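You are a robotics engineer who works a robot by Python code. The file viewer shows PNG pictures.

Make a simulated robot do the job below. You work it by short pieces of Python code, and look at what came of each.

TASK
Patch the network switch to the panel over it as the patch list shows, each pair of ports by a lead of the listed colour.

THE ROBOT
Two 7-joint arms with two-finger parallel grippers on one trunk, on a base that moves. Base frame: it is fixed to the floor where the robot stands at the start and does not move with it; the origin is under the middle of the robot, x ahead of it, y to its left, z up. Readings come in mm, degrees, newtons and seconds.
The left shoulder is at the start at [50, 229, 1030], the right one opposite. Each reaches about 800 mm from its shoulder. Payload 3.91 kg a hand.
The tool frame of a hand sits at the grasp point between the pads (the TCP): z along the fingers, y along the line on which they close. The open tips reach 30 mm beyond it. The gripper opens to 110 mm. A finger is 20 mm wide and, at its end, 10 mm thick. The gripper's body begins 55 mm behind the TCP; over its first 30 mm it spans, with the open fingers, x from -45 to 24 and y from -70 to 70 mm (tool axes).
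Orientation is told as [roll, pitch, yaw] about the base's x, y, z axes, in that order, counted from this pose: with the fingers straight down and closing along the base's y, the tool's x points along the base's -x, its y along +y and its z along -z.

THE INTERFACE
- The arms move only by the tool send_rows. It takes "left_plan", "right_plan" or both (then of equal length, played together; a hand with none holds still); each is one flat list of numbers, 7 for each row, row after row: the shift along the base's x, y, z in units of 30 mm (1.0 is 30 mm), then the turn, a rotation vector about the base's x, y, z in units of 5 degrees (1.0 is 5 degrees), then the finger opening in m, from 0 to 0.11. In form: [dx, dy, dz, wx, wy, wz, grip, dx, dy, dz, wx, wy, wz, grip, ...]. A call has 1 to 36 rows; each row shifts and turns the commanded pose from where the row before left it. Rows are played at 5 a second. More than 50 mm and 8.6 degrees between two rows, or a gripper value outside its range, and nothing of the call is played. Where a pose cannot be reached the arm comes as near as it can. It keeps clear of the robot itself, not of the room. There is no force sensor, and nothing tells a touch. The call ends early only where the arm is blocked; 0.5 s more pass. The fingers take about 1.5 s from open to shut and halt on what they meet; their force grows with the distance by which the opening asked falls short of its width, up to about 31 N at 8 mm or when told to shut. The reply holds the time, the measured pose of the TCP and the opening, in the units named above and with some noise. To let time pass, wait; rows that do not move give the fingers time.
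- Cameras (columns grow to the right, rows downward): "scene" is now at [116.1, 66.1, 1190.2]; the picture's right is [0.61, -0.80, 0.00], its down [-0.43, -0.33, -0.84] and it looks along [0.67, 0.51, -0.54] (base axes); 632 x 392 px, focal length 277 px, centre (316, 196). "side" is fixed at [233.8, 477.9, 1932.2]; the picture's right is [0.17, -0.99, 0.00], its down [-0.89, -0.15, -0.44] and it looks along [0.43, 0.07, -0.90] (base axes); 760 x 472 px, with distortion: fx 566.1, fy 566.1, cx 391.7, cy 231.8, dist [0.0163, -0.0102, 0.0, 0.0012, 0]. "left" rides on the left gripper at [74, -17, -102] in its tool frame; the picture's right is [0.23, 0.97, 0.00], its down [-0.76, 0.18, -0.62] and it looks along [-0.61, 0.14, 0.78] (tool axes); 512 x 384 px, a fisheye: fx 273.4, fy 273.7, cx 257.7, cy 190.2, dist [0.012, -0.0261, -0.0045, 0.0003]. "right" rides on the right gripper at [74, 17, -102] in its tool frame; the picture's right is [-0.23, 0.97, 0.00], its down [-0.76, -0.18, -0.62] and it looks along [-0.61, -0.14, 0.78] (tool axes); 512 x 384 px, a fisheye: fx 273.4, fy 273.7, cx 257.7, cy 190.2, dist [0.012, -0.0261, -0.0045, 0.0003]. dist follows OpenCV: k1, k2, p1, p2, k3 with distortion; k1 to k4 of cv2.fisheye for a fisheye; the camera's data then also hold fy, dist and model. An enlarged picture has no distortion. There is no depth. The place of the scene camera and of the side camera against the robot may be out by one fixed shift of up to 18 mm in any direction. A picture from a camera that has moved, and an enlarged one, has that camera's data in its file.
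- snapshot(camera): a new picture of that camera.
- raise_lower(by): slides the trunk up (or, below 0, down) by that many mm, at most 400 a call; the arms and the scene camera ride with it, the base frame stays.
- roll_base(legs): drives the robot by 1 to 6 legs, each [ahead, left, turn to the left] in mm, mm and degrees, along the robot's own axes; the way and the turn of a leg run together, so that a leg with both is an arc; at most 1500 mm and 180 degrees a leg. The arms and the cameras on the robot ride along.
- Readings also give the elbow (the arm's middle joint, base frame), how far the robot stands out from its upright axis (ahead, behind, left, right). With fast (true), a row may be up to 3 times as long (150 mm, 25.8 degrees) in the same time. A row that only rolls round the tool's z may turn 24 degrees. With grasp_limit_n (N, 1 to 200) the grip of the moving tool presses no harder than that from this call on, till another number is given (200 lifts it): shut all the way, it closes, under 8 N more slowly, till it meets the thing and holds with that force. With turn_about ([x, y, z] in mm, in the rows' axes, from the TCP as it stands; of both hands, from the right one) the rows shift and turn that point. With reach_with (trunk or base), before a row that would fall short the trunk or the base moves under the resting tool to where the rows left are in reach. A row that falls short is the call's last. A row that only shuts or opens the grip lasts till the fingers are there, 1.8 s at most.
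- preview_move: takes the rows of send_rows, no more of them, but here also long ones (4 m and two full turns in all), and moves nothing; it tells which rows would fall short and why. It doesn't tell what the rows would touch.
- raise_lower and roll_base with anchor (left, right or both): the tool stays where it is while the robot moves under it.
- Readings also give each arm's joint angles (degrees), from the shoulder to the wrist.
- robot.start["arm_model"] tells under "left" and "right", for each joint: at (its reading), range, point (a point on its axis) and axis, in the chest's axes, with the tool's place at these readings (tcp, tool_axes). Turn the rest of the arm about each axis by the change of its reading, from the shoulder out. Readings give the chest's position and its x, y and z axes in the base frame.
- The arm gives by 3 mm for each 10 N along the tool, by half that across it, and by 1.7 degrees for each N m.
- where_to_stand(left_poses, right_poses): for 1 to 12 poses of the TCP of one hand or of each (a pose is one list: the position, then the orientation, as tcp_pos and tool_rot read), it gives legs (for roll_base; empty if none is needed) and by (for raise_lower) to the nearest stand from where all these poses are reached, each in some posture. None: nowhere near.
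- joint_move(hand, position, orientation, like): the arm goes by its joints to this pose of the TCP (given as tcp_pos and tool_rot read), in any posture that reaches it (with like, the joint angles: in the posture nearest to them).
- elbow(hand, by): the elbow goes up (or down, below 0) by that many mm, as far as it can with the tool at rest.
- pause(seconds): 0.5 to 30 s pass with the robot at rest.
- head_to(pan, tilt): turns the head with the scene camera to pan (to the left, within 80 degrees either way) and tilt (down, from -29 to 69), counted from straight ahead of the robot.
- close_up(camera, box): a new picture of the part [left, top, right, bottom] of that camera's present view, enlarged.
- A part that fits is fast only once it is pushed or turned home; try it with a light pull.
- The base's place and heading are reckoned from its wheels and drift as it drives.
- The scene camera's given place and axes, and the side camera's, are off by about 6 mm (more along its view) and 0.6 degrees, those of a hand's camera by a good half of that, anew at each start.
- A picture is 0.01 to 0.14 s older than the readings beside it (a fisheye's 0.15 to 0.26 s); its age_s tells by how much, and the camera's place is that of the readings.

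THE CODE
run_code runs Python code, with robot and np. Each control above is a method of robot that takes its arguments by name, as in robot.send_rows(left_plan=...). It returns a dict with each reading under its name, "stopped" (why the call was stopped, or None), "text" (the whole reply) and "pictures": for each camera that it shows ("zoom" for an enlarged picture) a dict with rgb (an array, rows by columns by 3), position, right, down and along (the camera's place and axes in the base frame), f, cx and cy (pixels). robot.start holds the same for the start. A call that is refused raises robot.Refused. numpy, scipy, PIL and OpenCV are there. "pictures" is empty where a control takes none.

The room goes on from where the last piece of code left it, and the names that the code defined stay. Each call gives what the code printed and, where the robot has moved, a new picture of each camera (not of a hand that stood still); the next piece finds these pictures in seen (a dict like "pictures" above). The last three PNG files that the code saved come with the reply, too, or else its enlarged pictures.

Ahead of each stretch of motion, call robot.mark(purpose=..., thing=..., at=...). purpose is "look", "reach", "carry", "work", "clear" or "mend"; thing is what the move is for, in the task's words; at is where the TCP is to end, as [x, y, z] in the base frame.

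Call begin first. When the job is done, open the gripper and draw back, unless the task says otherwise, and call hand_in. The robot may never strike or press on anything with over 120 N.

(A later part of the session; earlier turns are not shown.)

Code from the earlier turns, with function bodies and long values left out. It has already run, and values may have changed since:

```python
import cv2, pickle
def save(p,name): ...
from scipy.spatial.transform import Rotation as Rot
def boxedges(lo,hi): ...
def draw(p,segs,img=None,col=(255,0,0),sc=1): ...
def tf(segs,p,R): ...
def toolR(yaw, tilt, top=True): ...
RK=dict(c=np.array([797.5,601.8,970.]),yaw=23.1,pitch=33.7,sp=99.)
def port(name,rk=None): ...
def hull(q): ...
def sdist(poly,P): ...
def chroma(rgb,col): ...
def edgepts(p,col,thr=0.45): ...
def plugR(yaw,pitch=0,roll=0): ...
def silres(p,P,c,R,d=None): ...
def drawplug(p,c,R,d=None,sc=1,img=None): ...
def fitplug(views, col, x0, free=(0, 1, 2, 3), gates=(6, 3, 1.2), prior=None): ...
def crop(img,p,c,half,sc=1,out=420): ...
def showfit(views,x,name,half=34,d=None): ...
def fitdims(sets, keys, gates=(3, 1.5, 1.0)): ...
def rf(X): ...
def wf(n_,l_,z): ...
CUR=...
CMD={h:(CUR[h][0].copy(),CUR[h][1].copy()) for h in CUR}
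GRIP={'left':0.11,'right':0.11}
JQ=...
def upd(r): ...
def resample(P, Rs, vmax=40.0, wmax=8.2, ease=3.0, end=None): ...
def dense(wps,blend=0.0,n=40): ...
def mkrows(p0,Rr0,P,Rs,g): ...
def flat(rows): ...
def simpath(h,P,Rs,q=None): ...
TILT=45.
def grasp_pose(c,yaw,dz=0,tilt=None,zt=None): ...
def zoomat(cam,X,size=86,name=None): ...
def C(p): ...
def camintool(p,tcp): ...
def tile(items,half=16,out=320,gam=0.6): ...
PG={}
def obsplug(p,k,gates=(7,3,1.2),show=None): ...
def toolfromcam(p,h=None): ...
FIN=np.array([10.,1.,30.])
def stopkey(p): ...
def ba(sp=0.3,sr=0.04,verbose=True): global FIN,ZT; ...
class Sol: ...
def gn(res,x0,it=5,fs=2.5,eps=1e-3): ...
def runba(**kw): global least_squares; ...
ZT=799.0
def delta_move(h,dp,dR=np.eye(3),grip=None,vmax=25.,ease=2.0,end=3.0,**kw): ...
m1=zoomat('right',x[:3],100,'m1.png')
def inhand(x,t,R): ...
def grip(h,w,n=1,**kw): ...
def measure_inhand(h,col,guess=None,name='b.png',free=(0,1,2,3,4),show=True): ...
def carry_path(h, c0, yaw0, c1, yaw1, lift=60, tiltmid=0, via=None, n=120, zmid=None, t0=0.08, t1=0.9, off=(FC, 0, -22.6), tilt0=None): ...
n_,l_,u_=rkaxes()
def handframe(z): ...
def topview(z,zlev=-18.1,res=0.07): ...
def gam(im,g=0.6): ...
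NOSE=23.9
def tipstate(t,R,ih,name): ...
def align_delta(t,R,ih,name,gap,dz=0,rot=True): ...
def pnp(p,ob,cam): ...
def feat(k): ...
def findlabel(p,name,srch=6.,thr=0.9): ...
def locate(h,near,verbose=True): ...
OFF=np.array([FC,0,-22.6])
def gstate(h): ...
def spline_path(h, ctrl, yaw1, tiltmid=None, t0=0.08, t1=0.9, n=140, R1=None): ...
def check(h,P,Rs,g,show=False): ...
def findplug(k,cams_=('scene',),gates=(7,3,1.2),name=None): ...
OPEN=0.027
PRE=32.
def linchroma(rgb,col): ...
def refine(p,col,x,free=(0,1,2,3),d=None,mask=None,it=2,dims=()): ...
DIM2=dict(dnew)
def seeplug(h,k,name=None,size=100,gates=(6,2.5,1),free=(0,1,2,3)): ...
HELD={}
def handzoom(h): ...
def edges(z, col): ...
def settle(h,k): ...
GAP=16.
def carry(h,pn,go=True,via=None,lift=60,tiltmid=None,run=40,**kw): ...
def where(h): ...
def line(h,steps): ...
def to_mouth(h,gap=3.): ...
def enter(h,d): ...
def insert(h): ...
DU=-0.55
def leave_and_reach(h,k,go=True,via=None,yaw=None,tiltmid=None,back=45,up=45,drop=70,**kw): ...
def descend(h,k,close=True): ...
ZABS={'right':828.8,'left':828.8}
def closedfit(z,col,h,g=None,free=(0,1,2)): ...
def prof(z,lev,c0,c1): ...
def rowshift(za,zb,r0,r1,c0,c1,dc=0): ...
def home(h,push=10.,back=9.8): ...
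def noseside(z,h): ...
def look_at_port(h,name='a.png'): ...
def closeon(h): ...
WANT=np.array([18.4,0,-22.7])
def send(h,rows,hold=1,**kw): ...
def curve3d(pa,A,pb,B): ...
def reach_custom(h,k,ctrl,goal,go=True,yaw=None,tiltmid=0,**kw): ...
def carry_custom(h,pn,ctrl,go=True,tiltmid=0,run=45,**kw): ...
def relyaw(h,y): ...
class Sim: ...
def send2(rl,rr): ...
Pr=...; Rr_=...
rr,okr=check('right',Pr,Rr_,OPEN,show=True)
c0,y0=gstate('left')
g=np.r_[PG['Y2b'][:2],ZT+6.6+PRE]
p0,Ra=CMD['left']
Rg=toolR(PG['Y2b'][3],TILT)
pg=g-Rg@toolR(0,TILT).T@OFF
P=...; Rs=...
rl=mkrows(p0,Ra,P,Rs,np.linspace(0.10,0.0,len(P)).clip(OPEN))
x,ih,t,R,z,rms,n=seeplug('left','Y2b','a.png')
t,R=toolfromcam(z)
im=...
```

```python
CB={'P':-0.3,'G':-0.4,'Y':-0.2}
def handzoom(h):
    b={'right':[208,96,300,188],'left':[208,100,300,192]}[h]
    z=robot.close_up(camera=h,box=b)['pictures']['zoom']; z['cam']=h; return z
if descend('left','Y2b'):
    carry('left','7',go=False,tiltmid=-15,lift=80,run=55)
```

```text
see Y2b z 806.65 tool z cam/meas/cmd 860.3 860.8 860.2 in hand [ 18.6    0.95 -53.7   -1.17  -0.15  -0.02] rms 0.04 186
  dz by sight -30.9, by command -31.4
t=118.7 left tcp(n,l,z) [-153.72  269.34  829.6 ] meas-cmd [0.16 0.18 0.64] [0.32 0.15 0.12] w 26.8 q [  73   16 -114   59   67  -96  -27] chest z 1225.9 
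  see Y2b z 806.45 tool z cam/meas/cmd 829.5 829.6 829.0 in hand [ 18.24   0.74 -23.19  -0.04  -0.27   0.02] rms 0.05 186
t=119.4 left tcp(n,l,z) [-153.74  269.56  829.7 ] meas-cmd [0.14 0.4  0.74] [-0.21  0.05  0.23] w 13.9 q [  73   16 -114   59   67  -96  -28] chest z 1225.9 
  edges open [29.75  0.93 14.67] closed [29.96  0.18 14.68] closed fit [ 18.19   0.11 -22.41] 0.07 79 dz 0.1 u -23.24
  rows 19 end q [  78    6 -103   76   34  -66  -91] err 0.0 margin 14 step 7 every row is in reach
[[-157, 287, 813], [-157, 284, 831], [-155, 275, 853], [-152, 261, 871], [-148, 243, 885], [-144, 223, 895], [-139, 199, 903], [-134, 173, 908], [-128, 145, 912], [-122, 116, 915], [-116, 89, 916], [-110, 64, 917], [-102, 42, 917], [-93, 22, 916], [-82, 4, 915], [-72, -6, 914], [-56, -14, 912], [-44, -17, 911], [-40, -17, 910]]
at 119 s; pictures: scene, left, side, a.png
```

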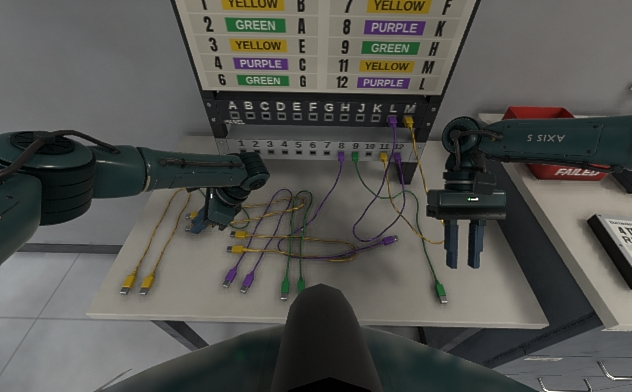

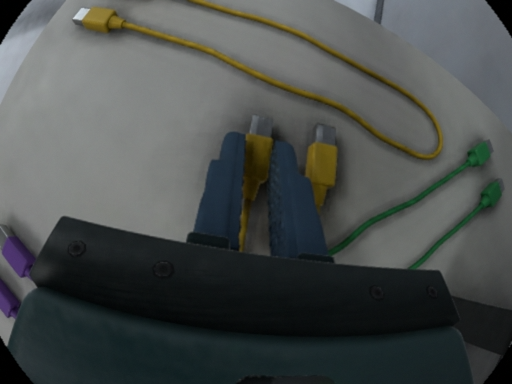

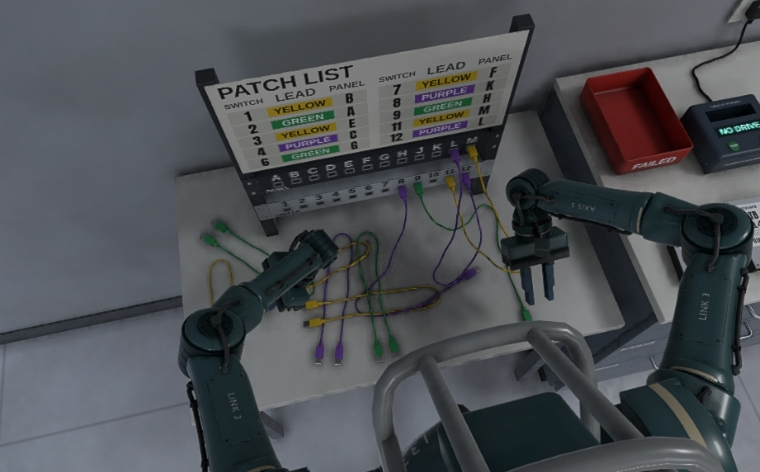

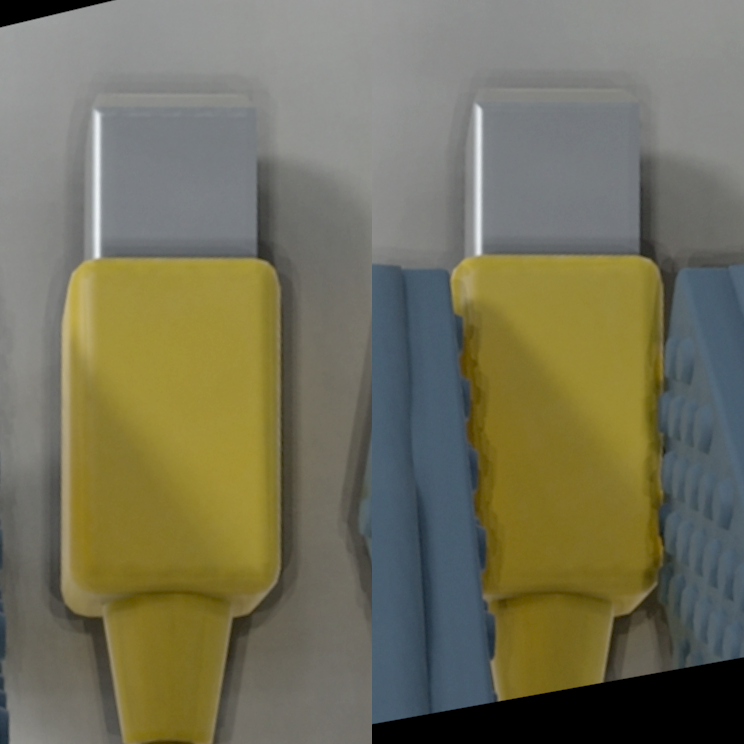

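```python
H_=HELD['left']; H_['du']=-22.9-H_['ih0'][2]-DU
carry('left','7',tiltmid=-15,lift=80,run=55)
```

```text
rows 19 end q [  78    6 -103   76   34  -66  -91] err 0.0 margin 14 step 7 every row is in reach
t=123.5 left tcp(n,l,z) [-57.6  -16.58 932.5 ] meas-cmd [ 0.54  0.42 -0.5 ] [0.07 0.03 0.25] w 13.9 q [  88    2 -119   76   44  -58  -80] chest z 1230.4 
  marks #10 #11 #12 #2 #3 #4 #5 #6 #7 #8 #9 10 2 3 4 5 6 7 H rms 0.07 corr [-1.41  2.29 -0.42  0.19  0.01 -0.  ] tip sd [0.02 0.02 0.02]
  edges [29.84  0.24 14.27] nose side 0.85 ih [ 18.22   0.   -22.9    1.43  -0.27   0.  ] tip [-19.51   0.64   1.25] [ 1.6  -0.09  0.12] true-cmd [-3.56 -0.13 -0.27]
at 124 s; pictures: scene, left, side, a.png
```

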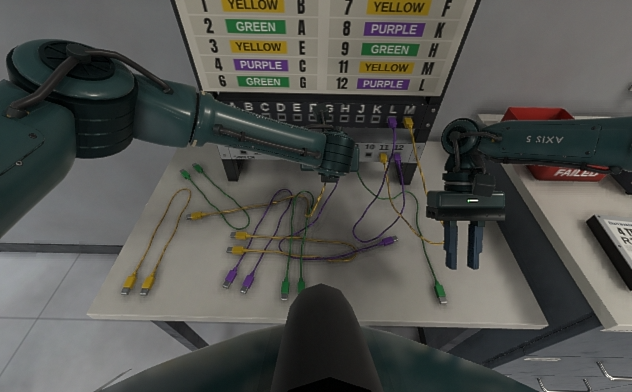

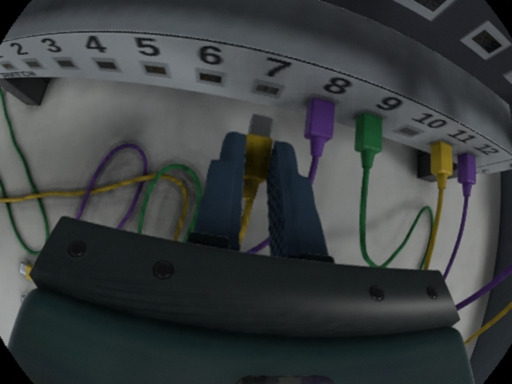

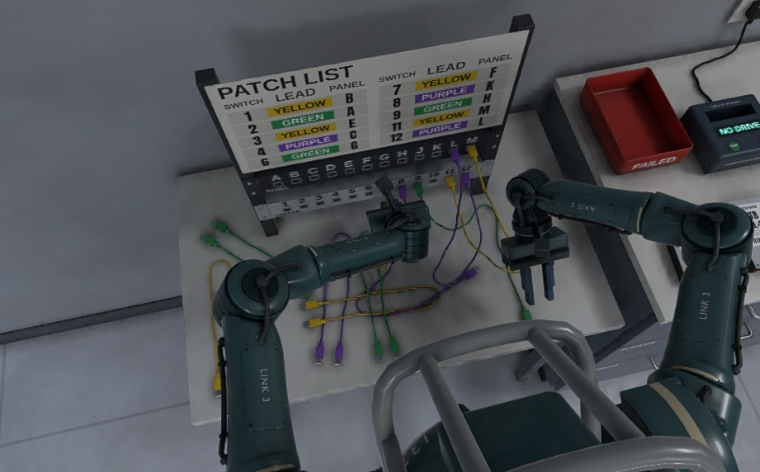

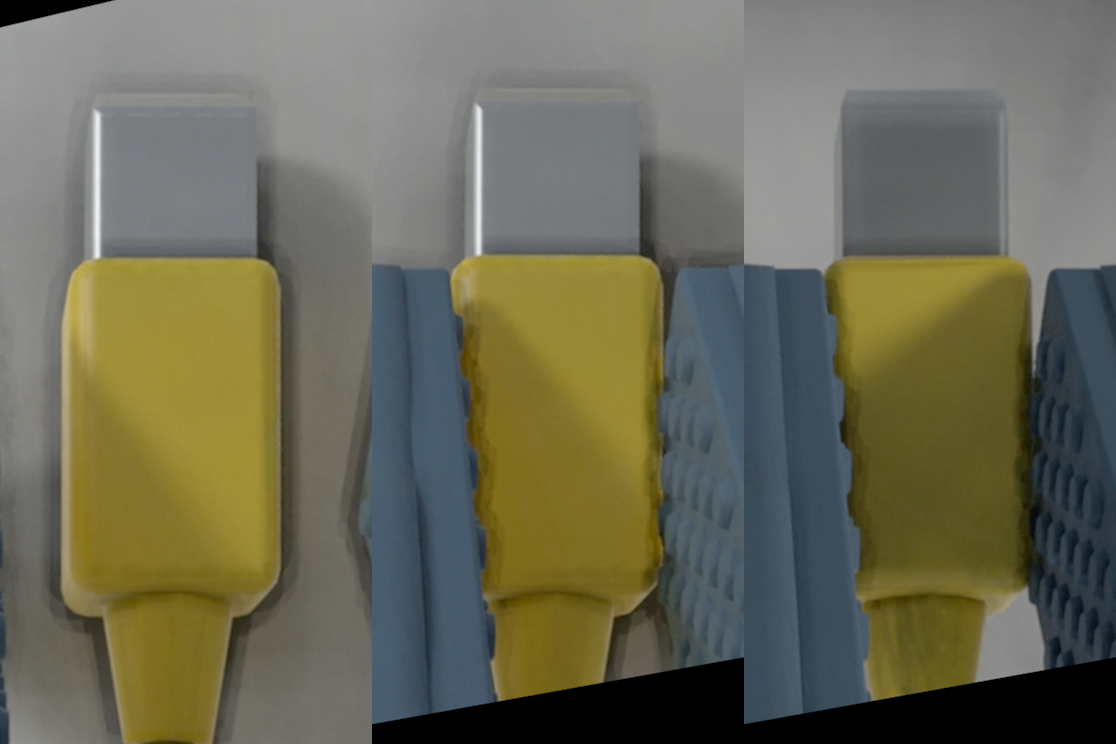

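```python
def noseside(z,h):
    im=topview(z,-18.1,0.07).astype(np.float32); v=cv2.GaussianBlur(im[110:215].mean(0)[None],(0,0),1.0)[0]; g=np.linalg.norm(np.gradient(v,axis=0),axis=1)
    ref=104 if h=='right' else 267; js=[j for j in range(ref-12,ref+13) if g[j]>=g[j-1] and g[j]>=g[j+1] and g[j]>0.4*g[ref-12:ref+13].max()]
    if not js: return 0.
    j=js[0] if h=='right' else js[-1]; return -(j+0.5*(g[j-1]-g[j+1])/(g[j-1]-2*g[j]+g[j+1])-ref)*0.07
print(noseside(H_['z2'],'left'),noseside(H_['z1'],'left'))
H_['ih'][3]=0.5
insert('left')
s2=zoomat('scene',wf(-170,120,805),210,'b.png')
```

```text
0.21861328 8.758545e-05
t=125.0 left tcp(n,l,z) [-42.36 -15.92 932.8 ] meas-cmd [-0.69  0.79  0.96] [-0.19  0.02  0.07] w 13.9 q [  87    1 -119   71   44  -55  -83] chest z 1230.4 
   tip [ 0.86 -0.78  0.24] ang [ 0.07 -0.04 -0.01] slip -0.01 marks 16
  off line
at 125 s; pictures: scene, left, side, a.png, b.png
```

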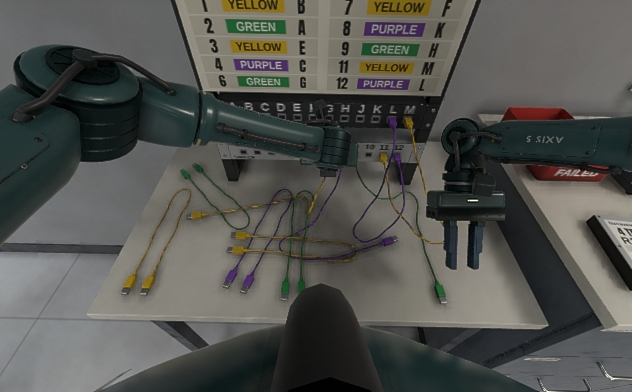

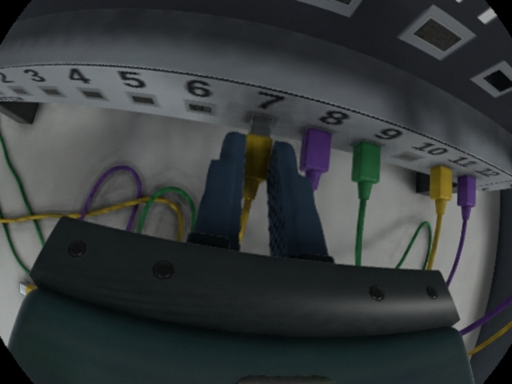

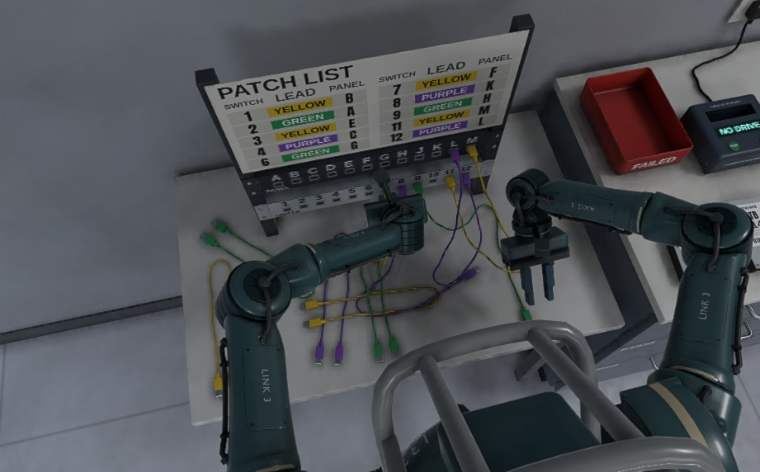

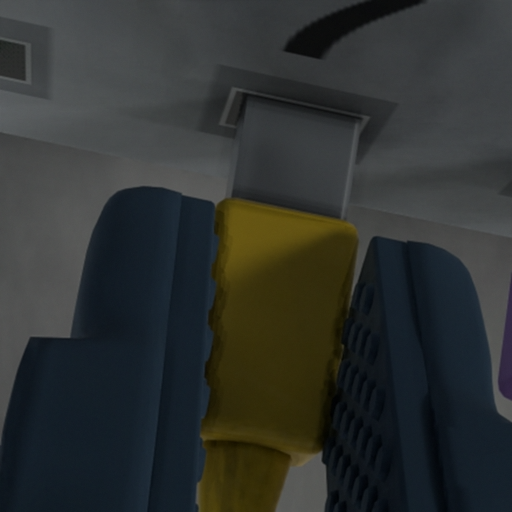

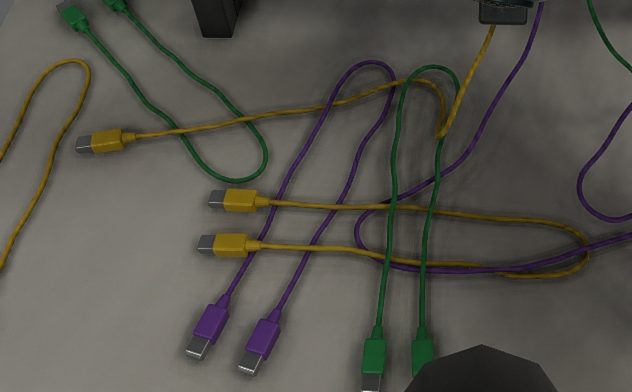

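```python
def to_mouth(h,gap=3.):
    H_=HELD[h]; dp,dR=align_delta(H_['t'],H_['R'],H_['ih'],H_['port'],gap,dz=0.15)
    e=H_['t']-CMD[h][0]; en=e@n_
    if en<-0.7: dp=dp+n_*(en+0.7)       # a lag of the arm will be made up by itself
    dp=dp+l_*(e@l_)*0.4+u_*(e[2]+0.5)*0.4
    robot.mark(purpose="work",thing=H_['what'],at=[float(v) for v in CMD[h][0]+dp+n_*(gap+12)])
    delta_move(h,dp,dR,vmax=8,ease=1.5,end=2.5); return where(h)
def insert(h):
    d,e,sl=to_mouth(h)
    if np.abs(d[1:]).max()>1.5 or not -7<d[0]<-0.5 or abs(sl)>0.5: print('  off line'); save(HELD[h]['zl'],'a.png'); return False
    d,e,sl=enter(h,d)
    if d[0]+sl<3: print('  did not enter'); save(HELD[h]['zl'],'a.png'); return False
    return home(h)
d,e,sl=enter('left',np.array([0.86,-0.78,0.24]))
if d[0]>3: home('left')
```

```text
t=126.3 left tcp(n,l,z) [-35.32 -15.94 932.3 ] meas-cmd [-1.79 -0.01  0.55] [-0.14  0.47  0.18] w 13.9 q [  87    1 -118   69   46  -54  -85] chest z 1228.3 
   tip [ 5.47 -0.42  0.25] ang [-0.13 -0.23 -0.13] slip -0.00 marks 15
t=128.4 left tcp(n,l,z) [-29.26 -16.74 932.7 ] meas-cmd [ 4.07 -0.81  0.95] [-0.01 -0.23  0.04] w 13.9 q [  87    0 -118   68   45  -54  -85] chest z 1228.7 
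   tip [12.01 -0.44  0.18] ang [-0.08  0.02 -0.15] slip -0.04 marks 12
  SEATED 7 depth 11.97
at 128 s; pictures: scene, left, side, a.png
```

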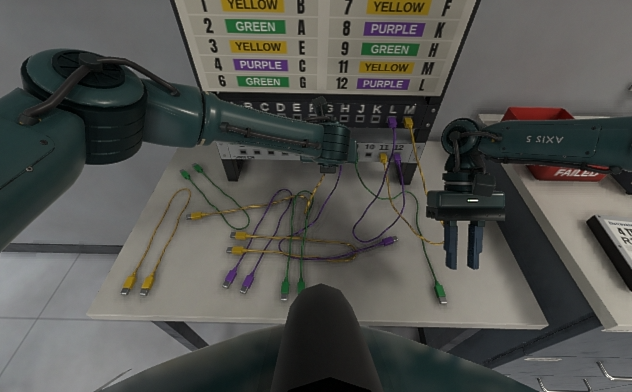

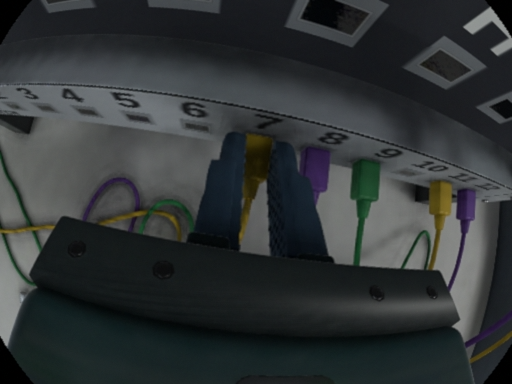

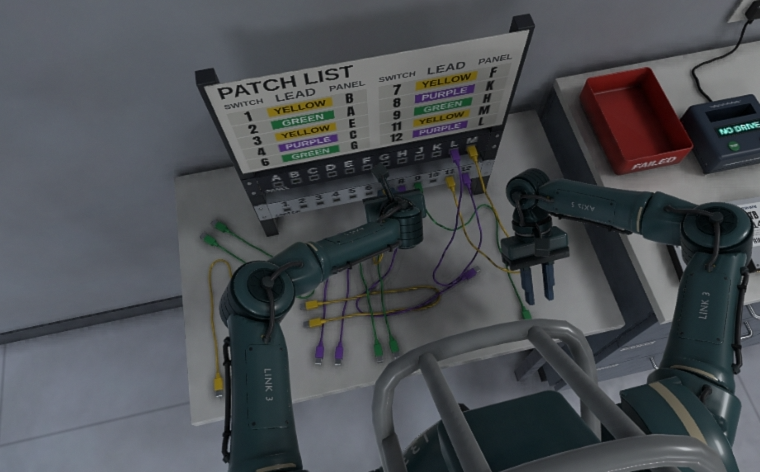

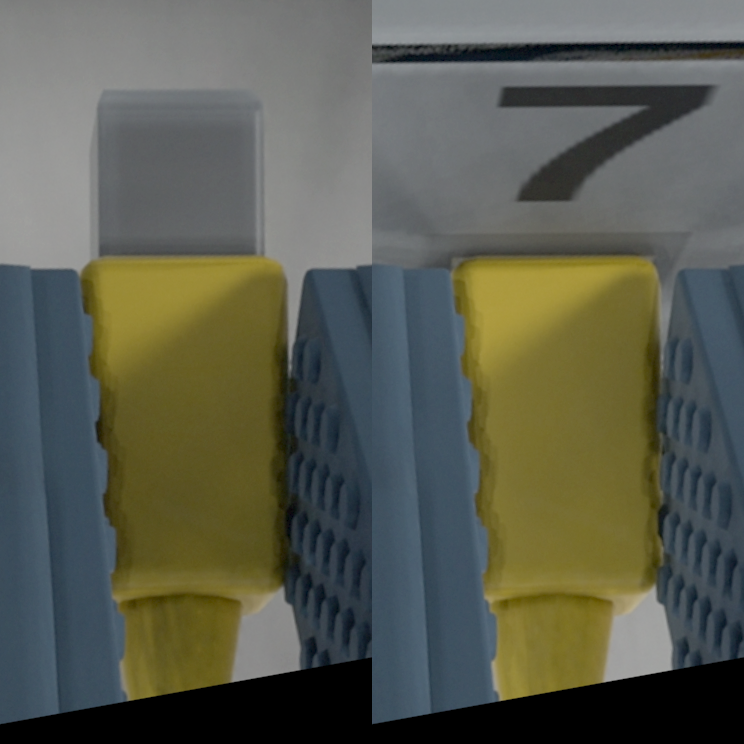

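```python
PG['G2a']=findplug('G2a')
if leave_and_reach('left','G2a',via=wf(-185,90,935)):
    if descend('left','G2a'):
        carry('left','6',go=False,via=wf(-185,100,920))
```

```text
G2a n,l [-296.65   64.8 ] yaw 178.4 moved [0.09 0.11] rms 0.29 [176]
  rows 29 end q [  68   11 -100   63  112  -97   49] err 0.0 margin 10 step 8 every row is in reach
t=129.1 left tcp(n,l,z) [-33.09 -16.55 932.9 ] meas-cmd [ 0.25 -0.62  1.15] [-0.07 -0.26 -0.03] w 26.8 q [  87    1 -118   69   45  -54  -85] chest z 1228.3 
t=135.1 left tcp(n,l,z) [-279.     64.42  859.9 ] meas-cmd [-0.64  0.13 -0.3 ] [0.06 0.24 0.42] w 26.8 q [  72   10 -108   62  118  -94   47] chest z 1227.9 
  see G2a z 803.25 tool z cam/meas/cmd 860.2 859.9 860.2 in hand [ 18.4   -0.88 -56.97   0.05  -0.17   0.17] rms 0.09 187
  dz by sight -34.2, by command -31.4
t=136.4 left tcp(n,l,z) [-277.3    64.58  827.8 ] meas-cmd [ 1.18 -0.62 -0.02] [0.19 0.37 0.18] w 26.7 q [  68    7 -108   56  116  -93   43] chest z 1228.0 
  see G2a z 807.15 tool z cam/meas/cmd 828.4 827.8 827.8 in hand [ 19.09  -0.08 -21.33   0.03  -0.18   0.04] rms 0.09 188
t=137.5 left tcp(n,l,z) [-277.24   64.99  827.9 ] meas-cmd [ 1.24 -0.21  0.08] [ 0.04 -0.02  0.06] w 14.2 q [  69    8 -108   56  116  -92   44] chest z 1227.9 
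  edges open [31.25 -0.01 14.81] closed [31.13  0.18 14.75] closed fit [ 19.17   0.28 -21.88] 0.16 121 dz 0.1 u -22.08
  rows 28 end q [  79   11 -106   81   34  -64  -89] err 0.0 margin 11 step 7 every row is in reach
[[-296, 66, 812], [-293, 67, 831], [-289, 68, 840], [-284, 69, 850], [-277, 70, 859], [-270, 72, 867], [-261, 73, 873], [-252, 74, 880], [-242, 75, 885], [-232, 75, 890], [-221, 75, 895], [-210, 74, 899], [-198, 73, 902], [-186, 70, 905], [-174, 67, 907], [-162, 63, 909], [-151, 59, 911], [-140, 54, 912], [-129, 49, 912], [-119, 44, 913], [-108, 39, 913], [-98, 34, 913], [-88, 30, 913], [-77, 25, 912], [-70, 23, 912], [-58, 19, 910], [-45, 17, 909], [-41, 17, 909]]
at 138 s; pictures: scene, left, side, a.png
```

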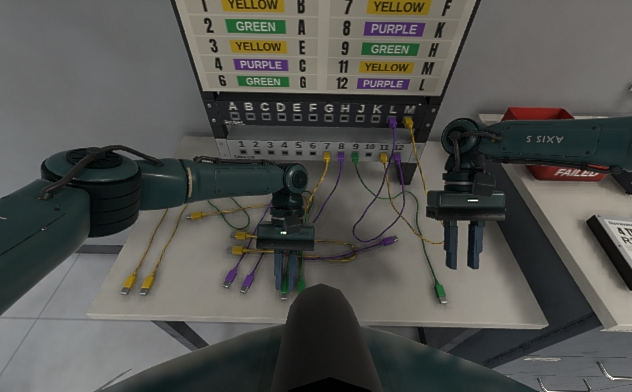

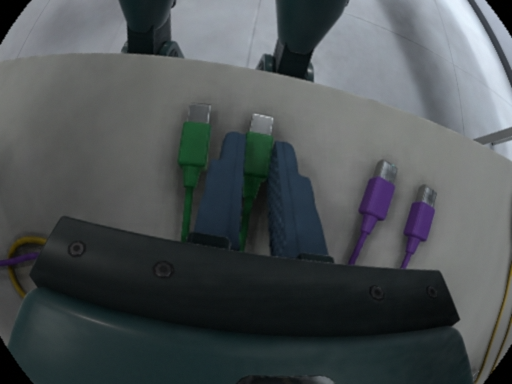

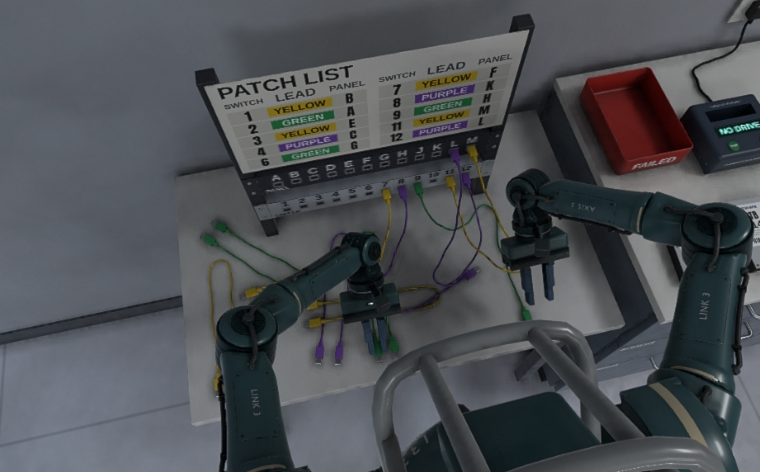

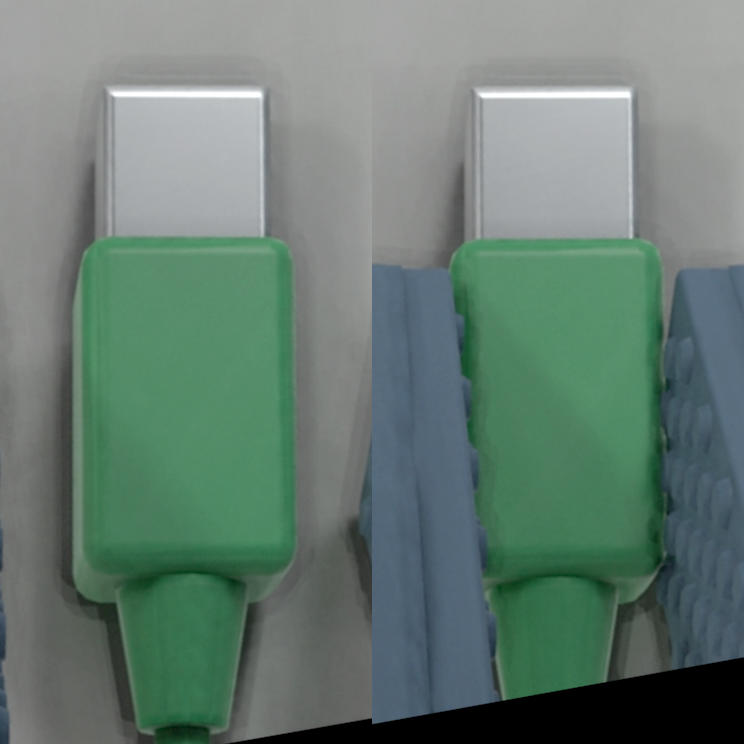

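```python
H_=HELD['left']
def fullfit(z,col,g):
    p=handframe(z); return refine(p,col,g,free=(0,1,2,3,4,5),d=DIM2,it=3)
print(fullfit(H_['z0'],'G',H_['ih0'])); print(fullfit(m1,'P',[18.9,-1.6,-22.3,0,0,0]))
s2=zoomat('scene',PG['G2a'][:3],105,'a.png')
p=handframe(H_['z0']); xx=fullfit(H_['z0'],'G',H_['ih0'])[0]; showfit([p],xx,'b.png',half=24,d=DIM2)
x,rms,n=refine(C(handzoom('left')),'G',H_['x'],d=DIM2,free=(0,1)) if False else (0,0,0)
zb=zoomat('left',PG['G2b'][:3],100); x,rms,n=fitplug([C(zb)],'G',PG['G2b'],free=(0,1,3)); print(refine(C(zb),'G',x,free=(0,1,2,3,4,5),d=DIM2,it=3))
```

```text
(array([ 19.04,  -0.07, -21.24,  -0.64,  -5.96,  -0.53]), 0.05663839216606236, 188)
(array([ 18.88,  -1.67, -22.11,  -0.59,   0.18,   0.38]), 0.04998984462723311, 187)
(array([ 519.23,  519.38,  805.64, -153.79,   -5.13,    0.3 ]), 0.04122433946903646, 188)
at 138 s; pictures: a.png, b.png
```

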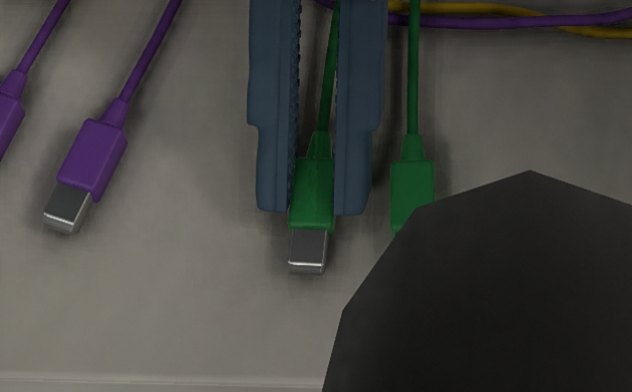

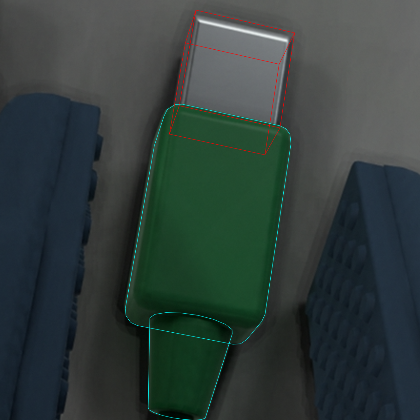

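```python
def seeplug(h,k,name=None,size=100,gates=(6,2.5,1),free=(0,1,2,3,4,5)):
    z=zoomat(h,PG[k][:3]+plugR(PG[k][3])[:,0]*2,size); t,R=toolfromcam(z); g=PG[k].copy(); g[4:]=0
    x,rms,n=fitplug([C(z)],k[0],g,free=(0,1,3),gates=gates[:2]); x,rms,n=fitplug([C(z)],k[0],x,free=(0,1,2,3),gates=gates[2:])
    x,rms,n=refine(C(z),k[0],x,d=DIM2,free=free,it=3)
    ih=inhand(x,t,R); print('  see',k,'z %.2f'%x[2],'tool z cam/meas/cmd %.1f %.1f %.1f'%(t[2],CUR[h][0][2],CMD[h][0][2]),'in hand',ih,'rms %.2f'%rms,n)
    if name: showfit([C(z)],x,name,half=26,d=DIM2)
    return x,ih,t,R,z,rms,n
def port_goal(h,pn):
    H_=HELD[h]; ih=H_['ih0'].copy(); ih[1]=0; ih[2]+=H_.get('du',0)+DU
    B=plugR(RK['yaw'])@plugR(0,ih[4]).T; c=port(pn)-n_*(GAP+NOSE)+u_*0.7; t=c-B@ih[:3]
    return t+B@OFF,B@toolR(0,TILT)
def carry_custom(h,pn,ctrl,go=True,tiltmid=0,run=45,**kw):
    goal,R1=port_goal(h,pn); b=goal-n_*run+u_*5
    P,Rs=resample(*spline_path(h,[*ctrl,b,goal],0,tiltmid,R1=R1,**kw),end=5)
    rows,ok=check(h,P,Rs,0.0,show=not go)
    if ok and go:
        col={'P':'purple','G':'green','Y':'yellow'}[HELD[h]['k'][0]]; HELD[h]['port']=pn; HELD[h]['what']='%s lead, %s port %s'%(col,'switch' if pn.isdigit() else 'panel',pn)
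        robot.mark(purpose="carry",thing=HELD[h]['what'],at=[float(v) for v in P[-1]+n_*(GAP+12)])
        r=send(h,rows); look_at_port(h)
    return ok
def carry(h,pn,go=True,via=None,lift=60,tiltmid=None,run=45,**kw):
    c0,y0=gstate(h); goal,_=port_goal(h,pn); a=c0+u_*lift; b=goal-n_*run+u_*5; m=(a+b)/2; m[2]=max(a[2],b[2]+10)
    mids=[m] if via is None else [np.array(v,float) for v in np.atleast_2d(via)]
    return carry_custom(h,pn,[a,*mids],go,tiltmid,run,**kw)
H_['ih0']=np.array([19.04,-0.07,-21.24,-0.64,-5.8,-0.53]); H_['du']=-21.75+21.24-DU
carry('left','6',via=wf(-185,100,920))
```

```text
rows 28 end q [  78   11 -108   83   25  -65  -83] err 0.0 margin 12 step 7 every row is in reach
t=143.6 left tcp(n,l,z) [-59.81  16.98 929.4 ] meas-cmd [ 1.23 -0.02  0.37] [-0.23 -0.1  -0.03] w 14.2 q [  91    5 -127   83   34  -57  -68] chest z 1228.7 
  marks #1 #10 #11 #2 #3 #4 #5 #6 #7 #8 #9 1 10 2 3 4 5 6 H J rms 0.06 corr [ 0.57  2.43 -0.28  0.33  0.05  0.15] tip sd [0.02 0.02 0.02]
  edges [30.93  0.26 14.64] nose side 0.18 ih [ 18.92   0.   -21.75   0.44  -5.8    0.  ] tip [-16.84  -1.84   0.96] [ 0.43  0.25 -0.16] true-cmd [-0.81 -1.98  0.07]
at 144 s; pictures: scene, left, side, a.png
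```

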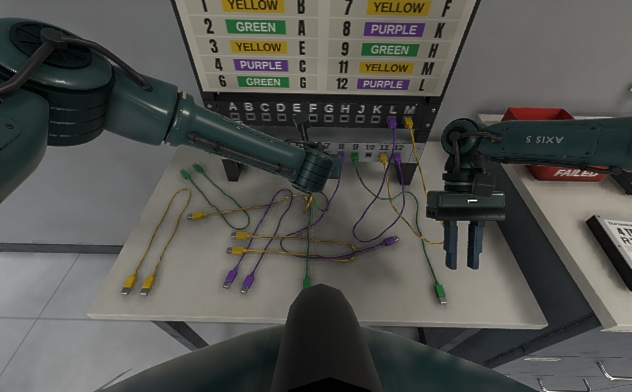

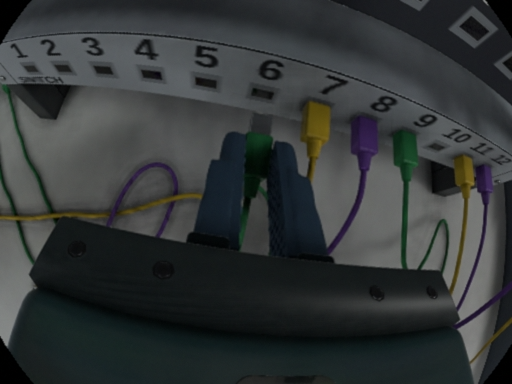

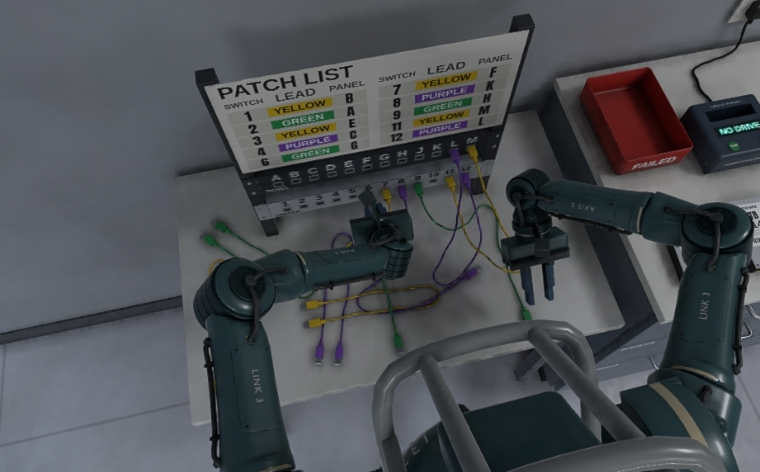

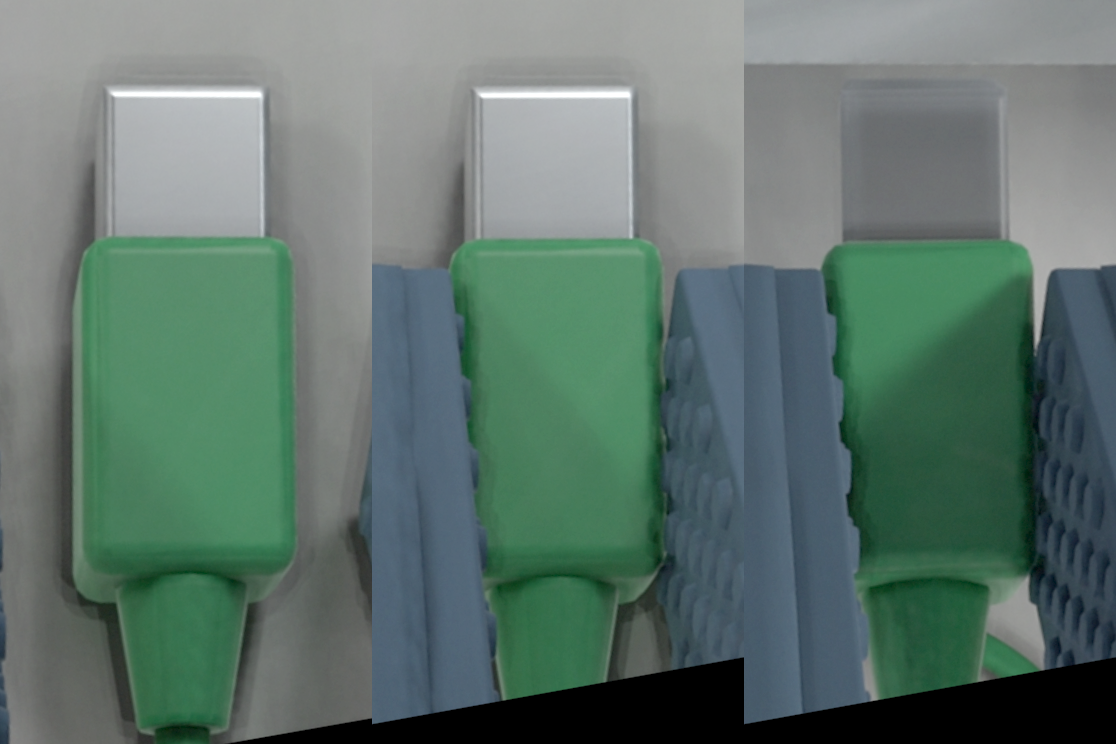

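```python
insert('left')
PG['G2b']=findplug('G2b',cams_=('side',),gates=(12,5,1.2))
s3=zoomat('side',wf(-190,90,805),200,'c.png')
```

```text
t=144.8 left tcp(n,l,z) [-47.3   17.59 929.4 ] meas-cmd [-0.09 -0.74  0.75] [-0.2  -0.25  0.05] w 14.2 q [  89    6 -124   80   34  -56  -72] chest z 1228.9 
   tip [-2.78  0.5   0.66] ang [ 0.09  0.11 -0.14] slip 0.01 marks 18
t=146.1 left tcp(n,l,z) [-38.92  18.2  928.  ] meas-cmd [-3.48  0.37 -0.14] [-0.34  0.24  0.23] w 14.2 q [  88    5 -123   77   35  -54  -74] chest z 1229.1 
   tip [ 4.56 -0.42 -0.99] ang [ 0.06 -0.23 -0.19] slip -0.03 marks 18
t=148.2 left tcp(n,l,z) [-32.57  16.52 928.2 ] meas-cmd [ 2.66 -1.31  0.06] [-0.28 -0.06  0.05] w 14.2 q [  88    5 -123   76   35  -54  -74] chest z 1229.3 
   tip [12.05 -0.49 -0.86] ang [ 0.14 -0.01 -0.13] slip -0.09 marks 18
  SEATED 6 depth 11.96
  G2b n,l [-289.66   21.97] yaw -179.8 moved [10.19 -6.78] rms 0.22 [172]
at 148 s; pictures: scene, left, side, a.png, c.png
```

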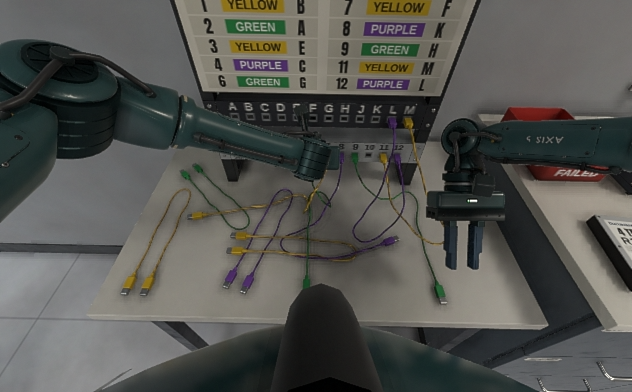

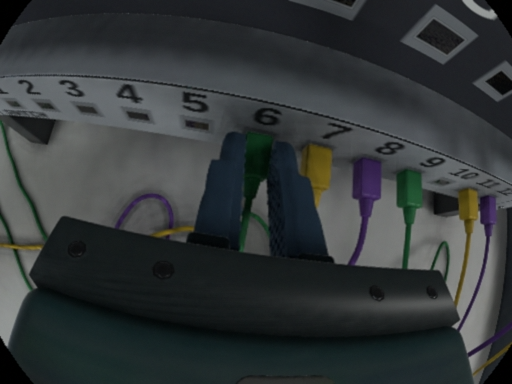

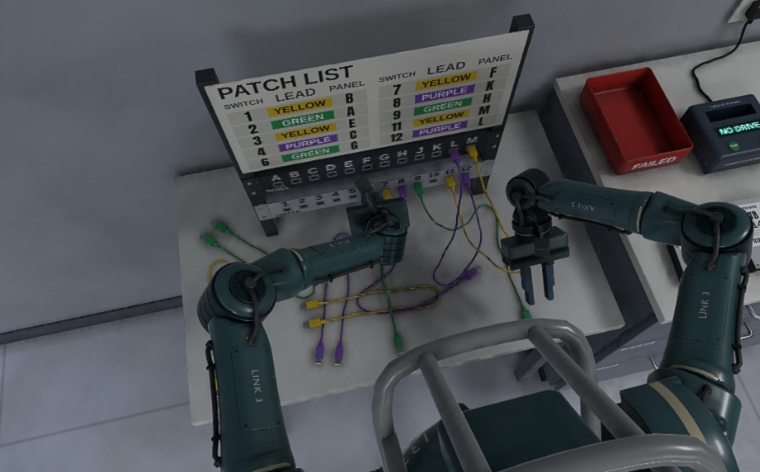

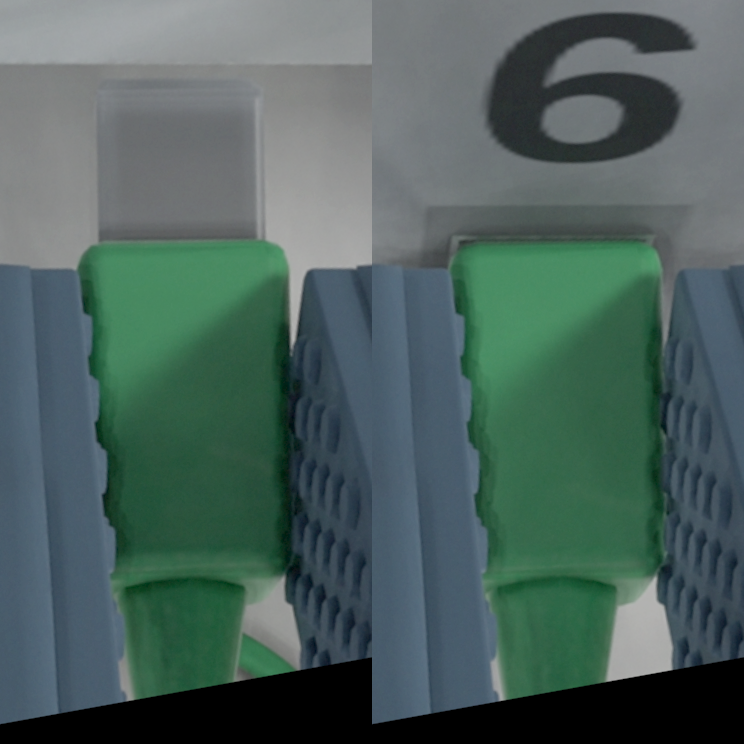

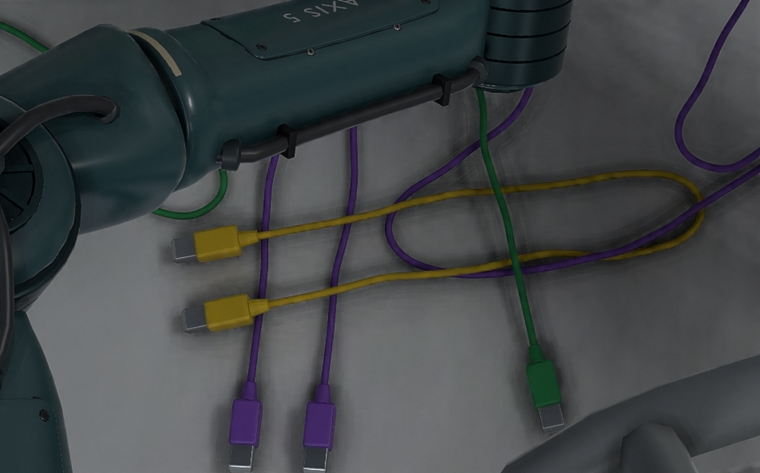

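```python
LB={'left':0.3,'right':-0.1}
_lap=look_at_port
def look_at_port(h,name='a.png'):
    H_=HELD[h]; H_['z2']=handzoom(h); e=edges(H_['z2'],H_['k'][0]); H_['e2']=e
    ih=H_['ih0'].copy(); du=H_.get('du',0)+DU; ih[0]+=e[0]-H_['e0'][0]-0.38*du; ih[1]=LB[h]; ih[5]=0; ih[2]+=du
    ns=noseside(H_['z2'],h); ih[3]=np.degrees(np.clip(ns,-0.5,0.5)/24); H_['ih']=ih
    t,R,vw,obs,o=locate(h,H_['port']); H_['t']=t;H_['R']=R
    print('  edges',e,'nose side %.2f'%ns,'ih',ih,'tip',*tipstate(t,R,ih,H_['port'])[2:],'true-cmd',rf(t)-rf(CMD[h][0]))
    save(np.hstack([gam(topview(H_[z])) for z in('z0','z1','z2')]),name)
def closeon(h):
    r=grip(h,0.0); H_=HELD[h]; H_['z1']=handzoom(h); col=H_['k'][0]; H_['e1']=edges(H_['z1'],col); e0=H_['e0']=edges(H_['z0'],col)
    sh=H_['e1'][0]-e0[0]; ih=H_['ih0']
    if abs(ih[4])<1.5: ih[4]*=0.5
    u=ih[2]+np.clip(sh,0,0.6)*1.0-0.1; 
    if abs(ih[4])<1.5: u=0.65*u+0.35*-22.8
    H_['du']=u-ih[2]-DU
    print('  edges open',e0,'closed',H_['e1'],'u %.2f pitch %.1f'%(u,ih[4]))
    save(np.hstack([gam(topview(H_[z])) for z in('z0','z1')]),'a.png')
    return 12.5<r[h+'_grip_width']<15
def descend(h,k,close=True,follow_pitch=0.7):
    x,ih,t,R,z,rms,n=seeplug(h,k)
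    if rms>0.12 or n<110 or abs(x[2]-(ZT+6))>5 or abs(x[5])>8: print('  doubtful fit'); showfit([C(z)],x,'a.png',half=30,d=DIM2); return False
    Rg=toolR(x[3],TILT); pg=x[:3]-Rg@toolR(0,TILT).T@WANT; PG[k]=np.r_[x[:2],ZT+6,x[3],0,0]
    p0,Ra=CMD[h]; dp=pg-t; R1=Rg@R.T@Ra; dz_abs=ZABS[h]-p0[2]; print('  dz by sight %.1f, by command %.1f'%(dp[2],dz_abs)); dp[2]=0.2*dp[2]+0.8*dz_abs
    e=t-CMD[h][0]; dp[:2]=dp[:2]*0.95
    P,Rs=resample(*dense([(p0,Ra),(p0+dp*[1,1,0.55],R1),(p0+dp,R1)],blend=0.4),vmax=15,ease=1.5,end=3)
    send(h,mkrows(p0,Ra,P,Rs,GRIP[h]))
    x,ih,t,R,z,rms,n=seeplug(h,k); HELD[h]=dict(k=k,ih0=ih,z0=z,x=x)
    good=rms<0.12 and -1.0<ih[0]-WANT[0]<2.2 and abs(ih[1])<3 and -24.3<ih[2]<-20 and abs(ih[3])<4
    if not(good and close): print('  not closing'); showfit([C(z)],x,'a.png',half=26,d=DIM2); return False
    return closeon(h)
WANT=np.array([18.7,0,-22.7])
if leave_and_reach('left','G2b',via=wf(-185,80,935)):
    if descend('left','G2b'):
        carry('left','G',go=False,via=wf(-200,80,1020),lift=90)
```

```text
rows 29 end q [ 67   4 -98  54 111 -98  50] err 0.0 margin 9 step 8 every row is in reach
t=148.9 left tcp(n,l,z) [-35.8   17.11 929.6 ] meas-cmd [-0.56 -0.72  1.46] [-0.28 -0.06  0.05] w 27.0 q [  88    5 -123   76   35  -54  -74] chest z 1229.2 
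t=155.1 left tcp(n,l,z) [-269.83   22.1   859.7 ] meas-cmd [ 1.52  0.06 -0.5 ] [0.2  0.08 0.26] w 27.0 q [  70    3 -104   54  117  -95   49] chest z 1228.4 
  see G2b z 804.15 tool z cam/meas/cmd 858.8 859.7 860.2 in hand [ 18.48  -0.98 -54.63  -0.53  -1.2   -0.35] rms 0.04 187
  dz by sight -31.9, by command -31.4
t=156.5 left tcp(n,l,z) [-270.78   22.17  829.1 ] meas-cmd [ 0.36 -0.77  0.41] [0.28 0.1  0.27] w 27.0 q [  66    0 -105   47  115  -95   44] chest z 1228.4 
  see G2b z 804.68 tool z cam/meas/cmd 828.3 829.1 828.7 in hand [ 18.81  -0.32 -23.61  -0.1   -1.44  -0.08] rms 0.05 188
t=157.3 left tcp(n,l,z) [-270.83   22.3   829.  ] meas-cmd [ 0.3  -0.64  0.31] [-0.14 -0.18  0.26] w 14.0 q [  66    0 -104   47  115  -95   44] chest z 1228.4 
  edges open [30.19  0.01 14.66] closed [30.62  0.23 14.63] u -23.11 pitch -0.7
  rows 29 end q [  93    7 -105   84   47  -69  -90] err 0.0 margin 8 step 8 every row is in reach
[[-289, 23, 813], [-288, 24, 832], [-285, 26, 855], [-281, 28, 872], [-276, 30, 887], [-270, 33, 902], [-263, 35, 915], [-256, 38, 928], [-248, 40, 939], [-239, 42, 950], [-230, 43, 960], [-220, 44, 969], [-209, 43, 977], [-199, 42, 985], [-187, 40, 991], [-176, 37, 997], [-165, 33, 1001], [-154, 28, 1005], [-143, 23, 1007], [-132, 17, 1010], [-121, 12, 1011], [-110, 6, 1012], [-99, 1, 1013], [-88, -4, 1013], [-78, -9, 1013], [-71, -11, 1012], [-56, -15, 1011], [-44, -17, 1010], [-40, -17, 1010]]
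at 157 s; pictures: scene, left, side, a.png
```

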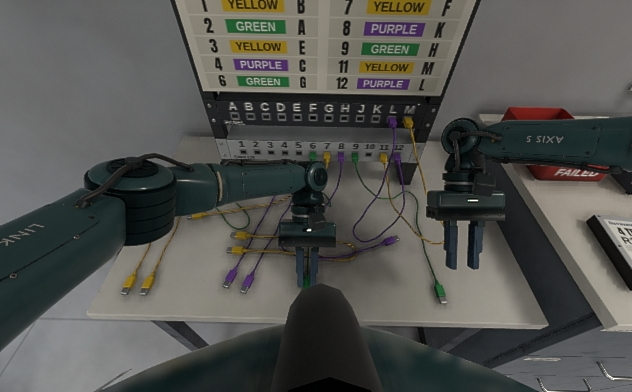

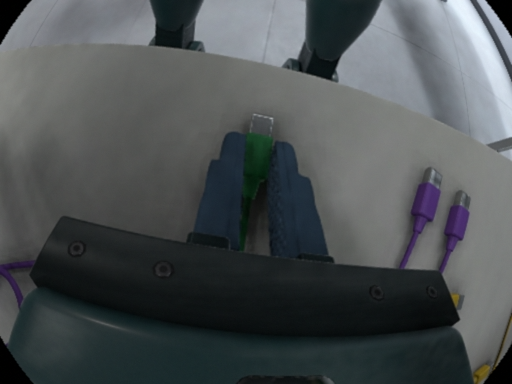

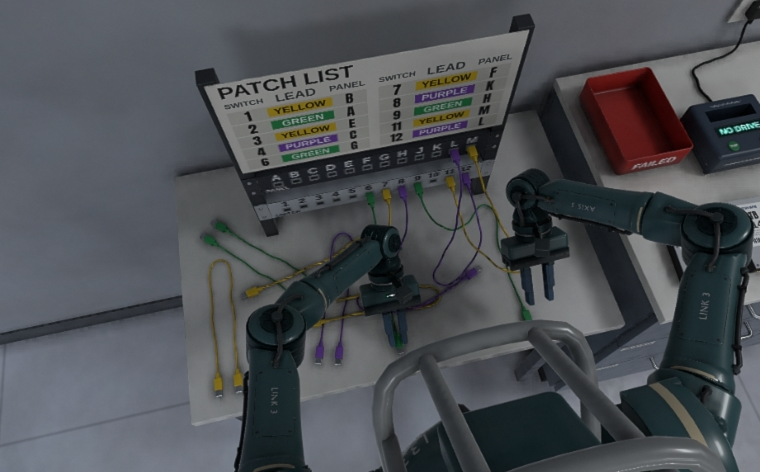

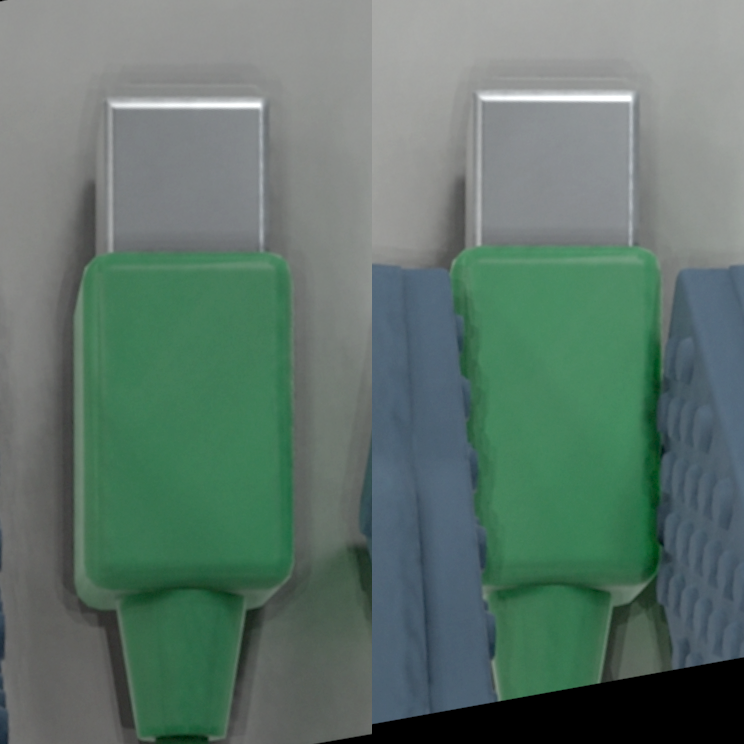

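```python
carry('left','G',via=wf(-200,80,1020),lift=90)
```

```text
rows 29 end q [  93    7 -105   84   47  -69  -90] err 0.0 margin 8 step 8 every row is in reach
t=163.6 left tcp(n,l,z) [ -58.38  -17.67 1031.2 ] meas-cmd [ 0.62 -0.66 -0.99] [-0.14 -0.04 -0.07] w 14.0 q [ 102    3 -119   83   55  -60  -82] chest z 1230.8 
  marks #6 #9 #B #C #D #E #F #G #H #J #K #L #M 2 5 D E F rms 0.09 corr [-0.14  1.1  -2.95  0.22  0.06  0.02] tip sd [0.02 0.02 0.02]
  edges [30.43  0.34 14.26] nose side 0.35 ih [ 18.86   0.3  -23.11   0.84  -0.72   0.  ] tip [-16.42  -0.8    1.13] [ 0.88  0.2  -0.15] true-cmd [-0.55 -1.42  0.28]
at 164 s; pictures: scene, left, side, a.png
```

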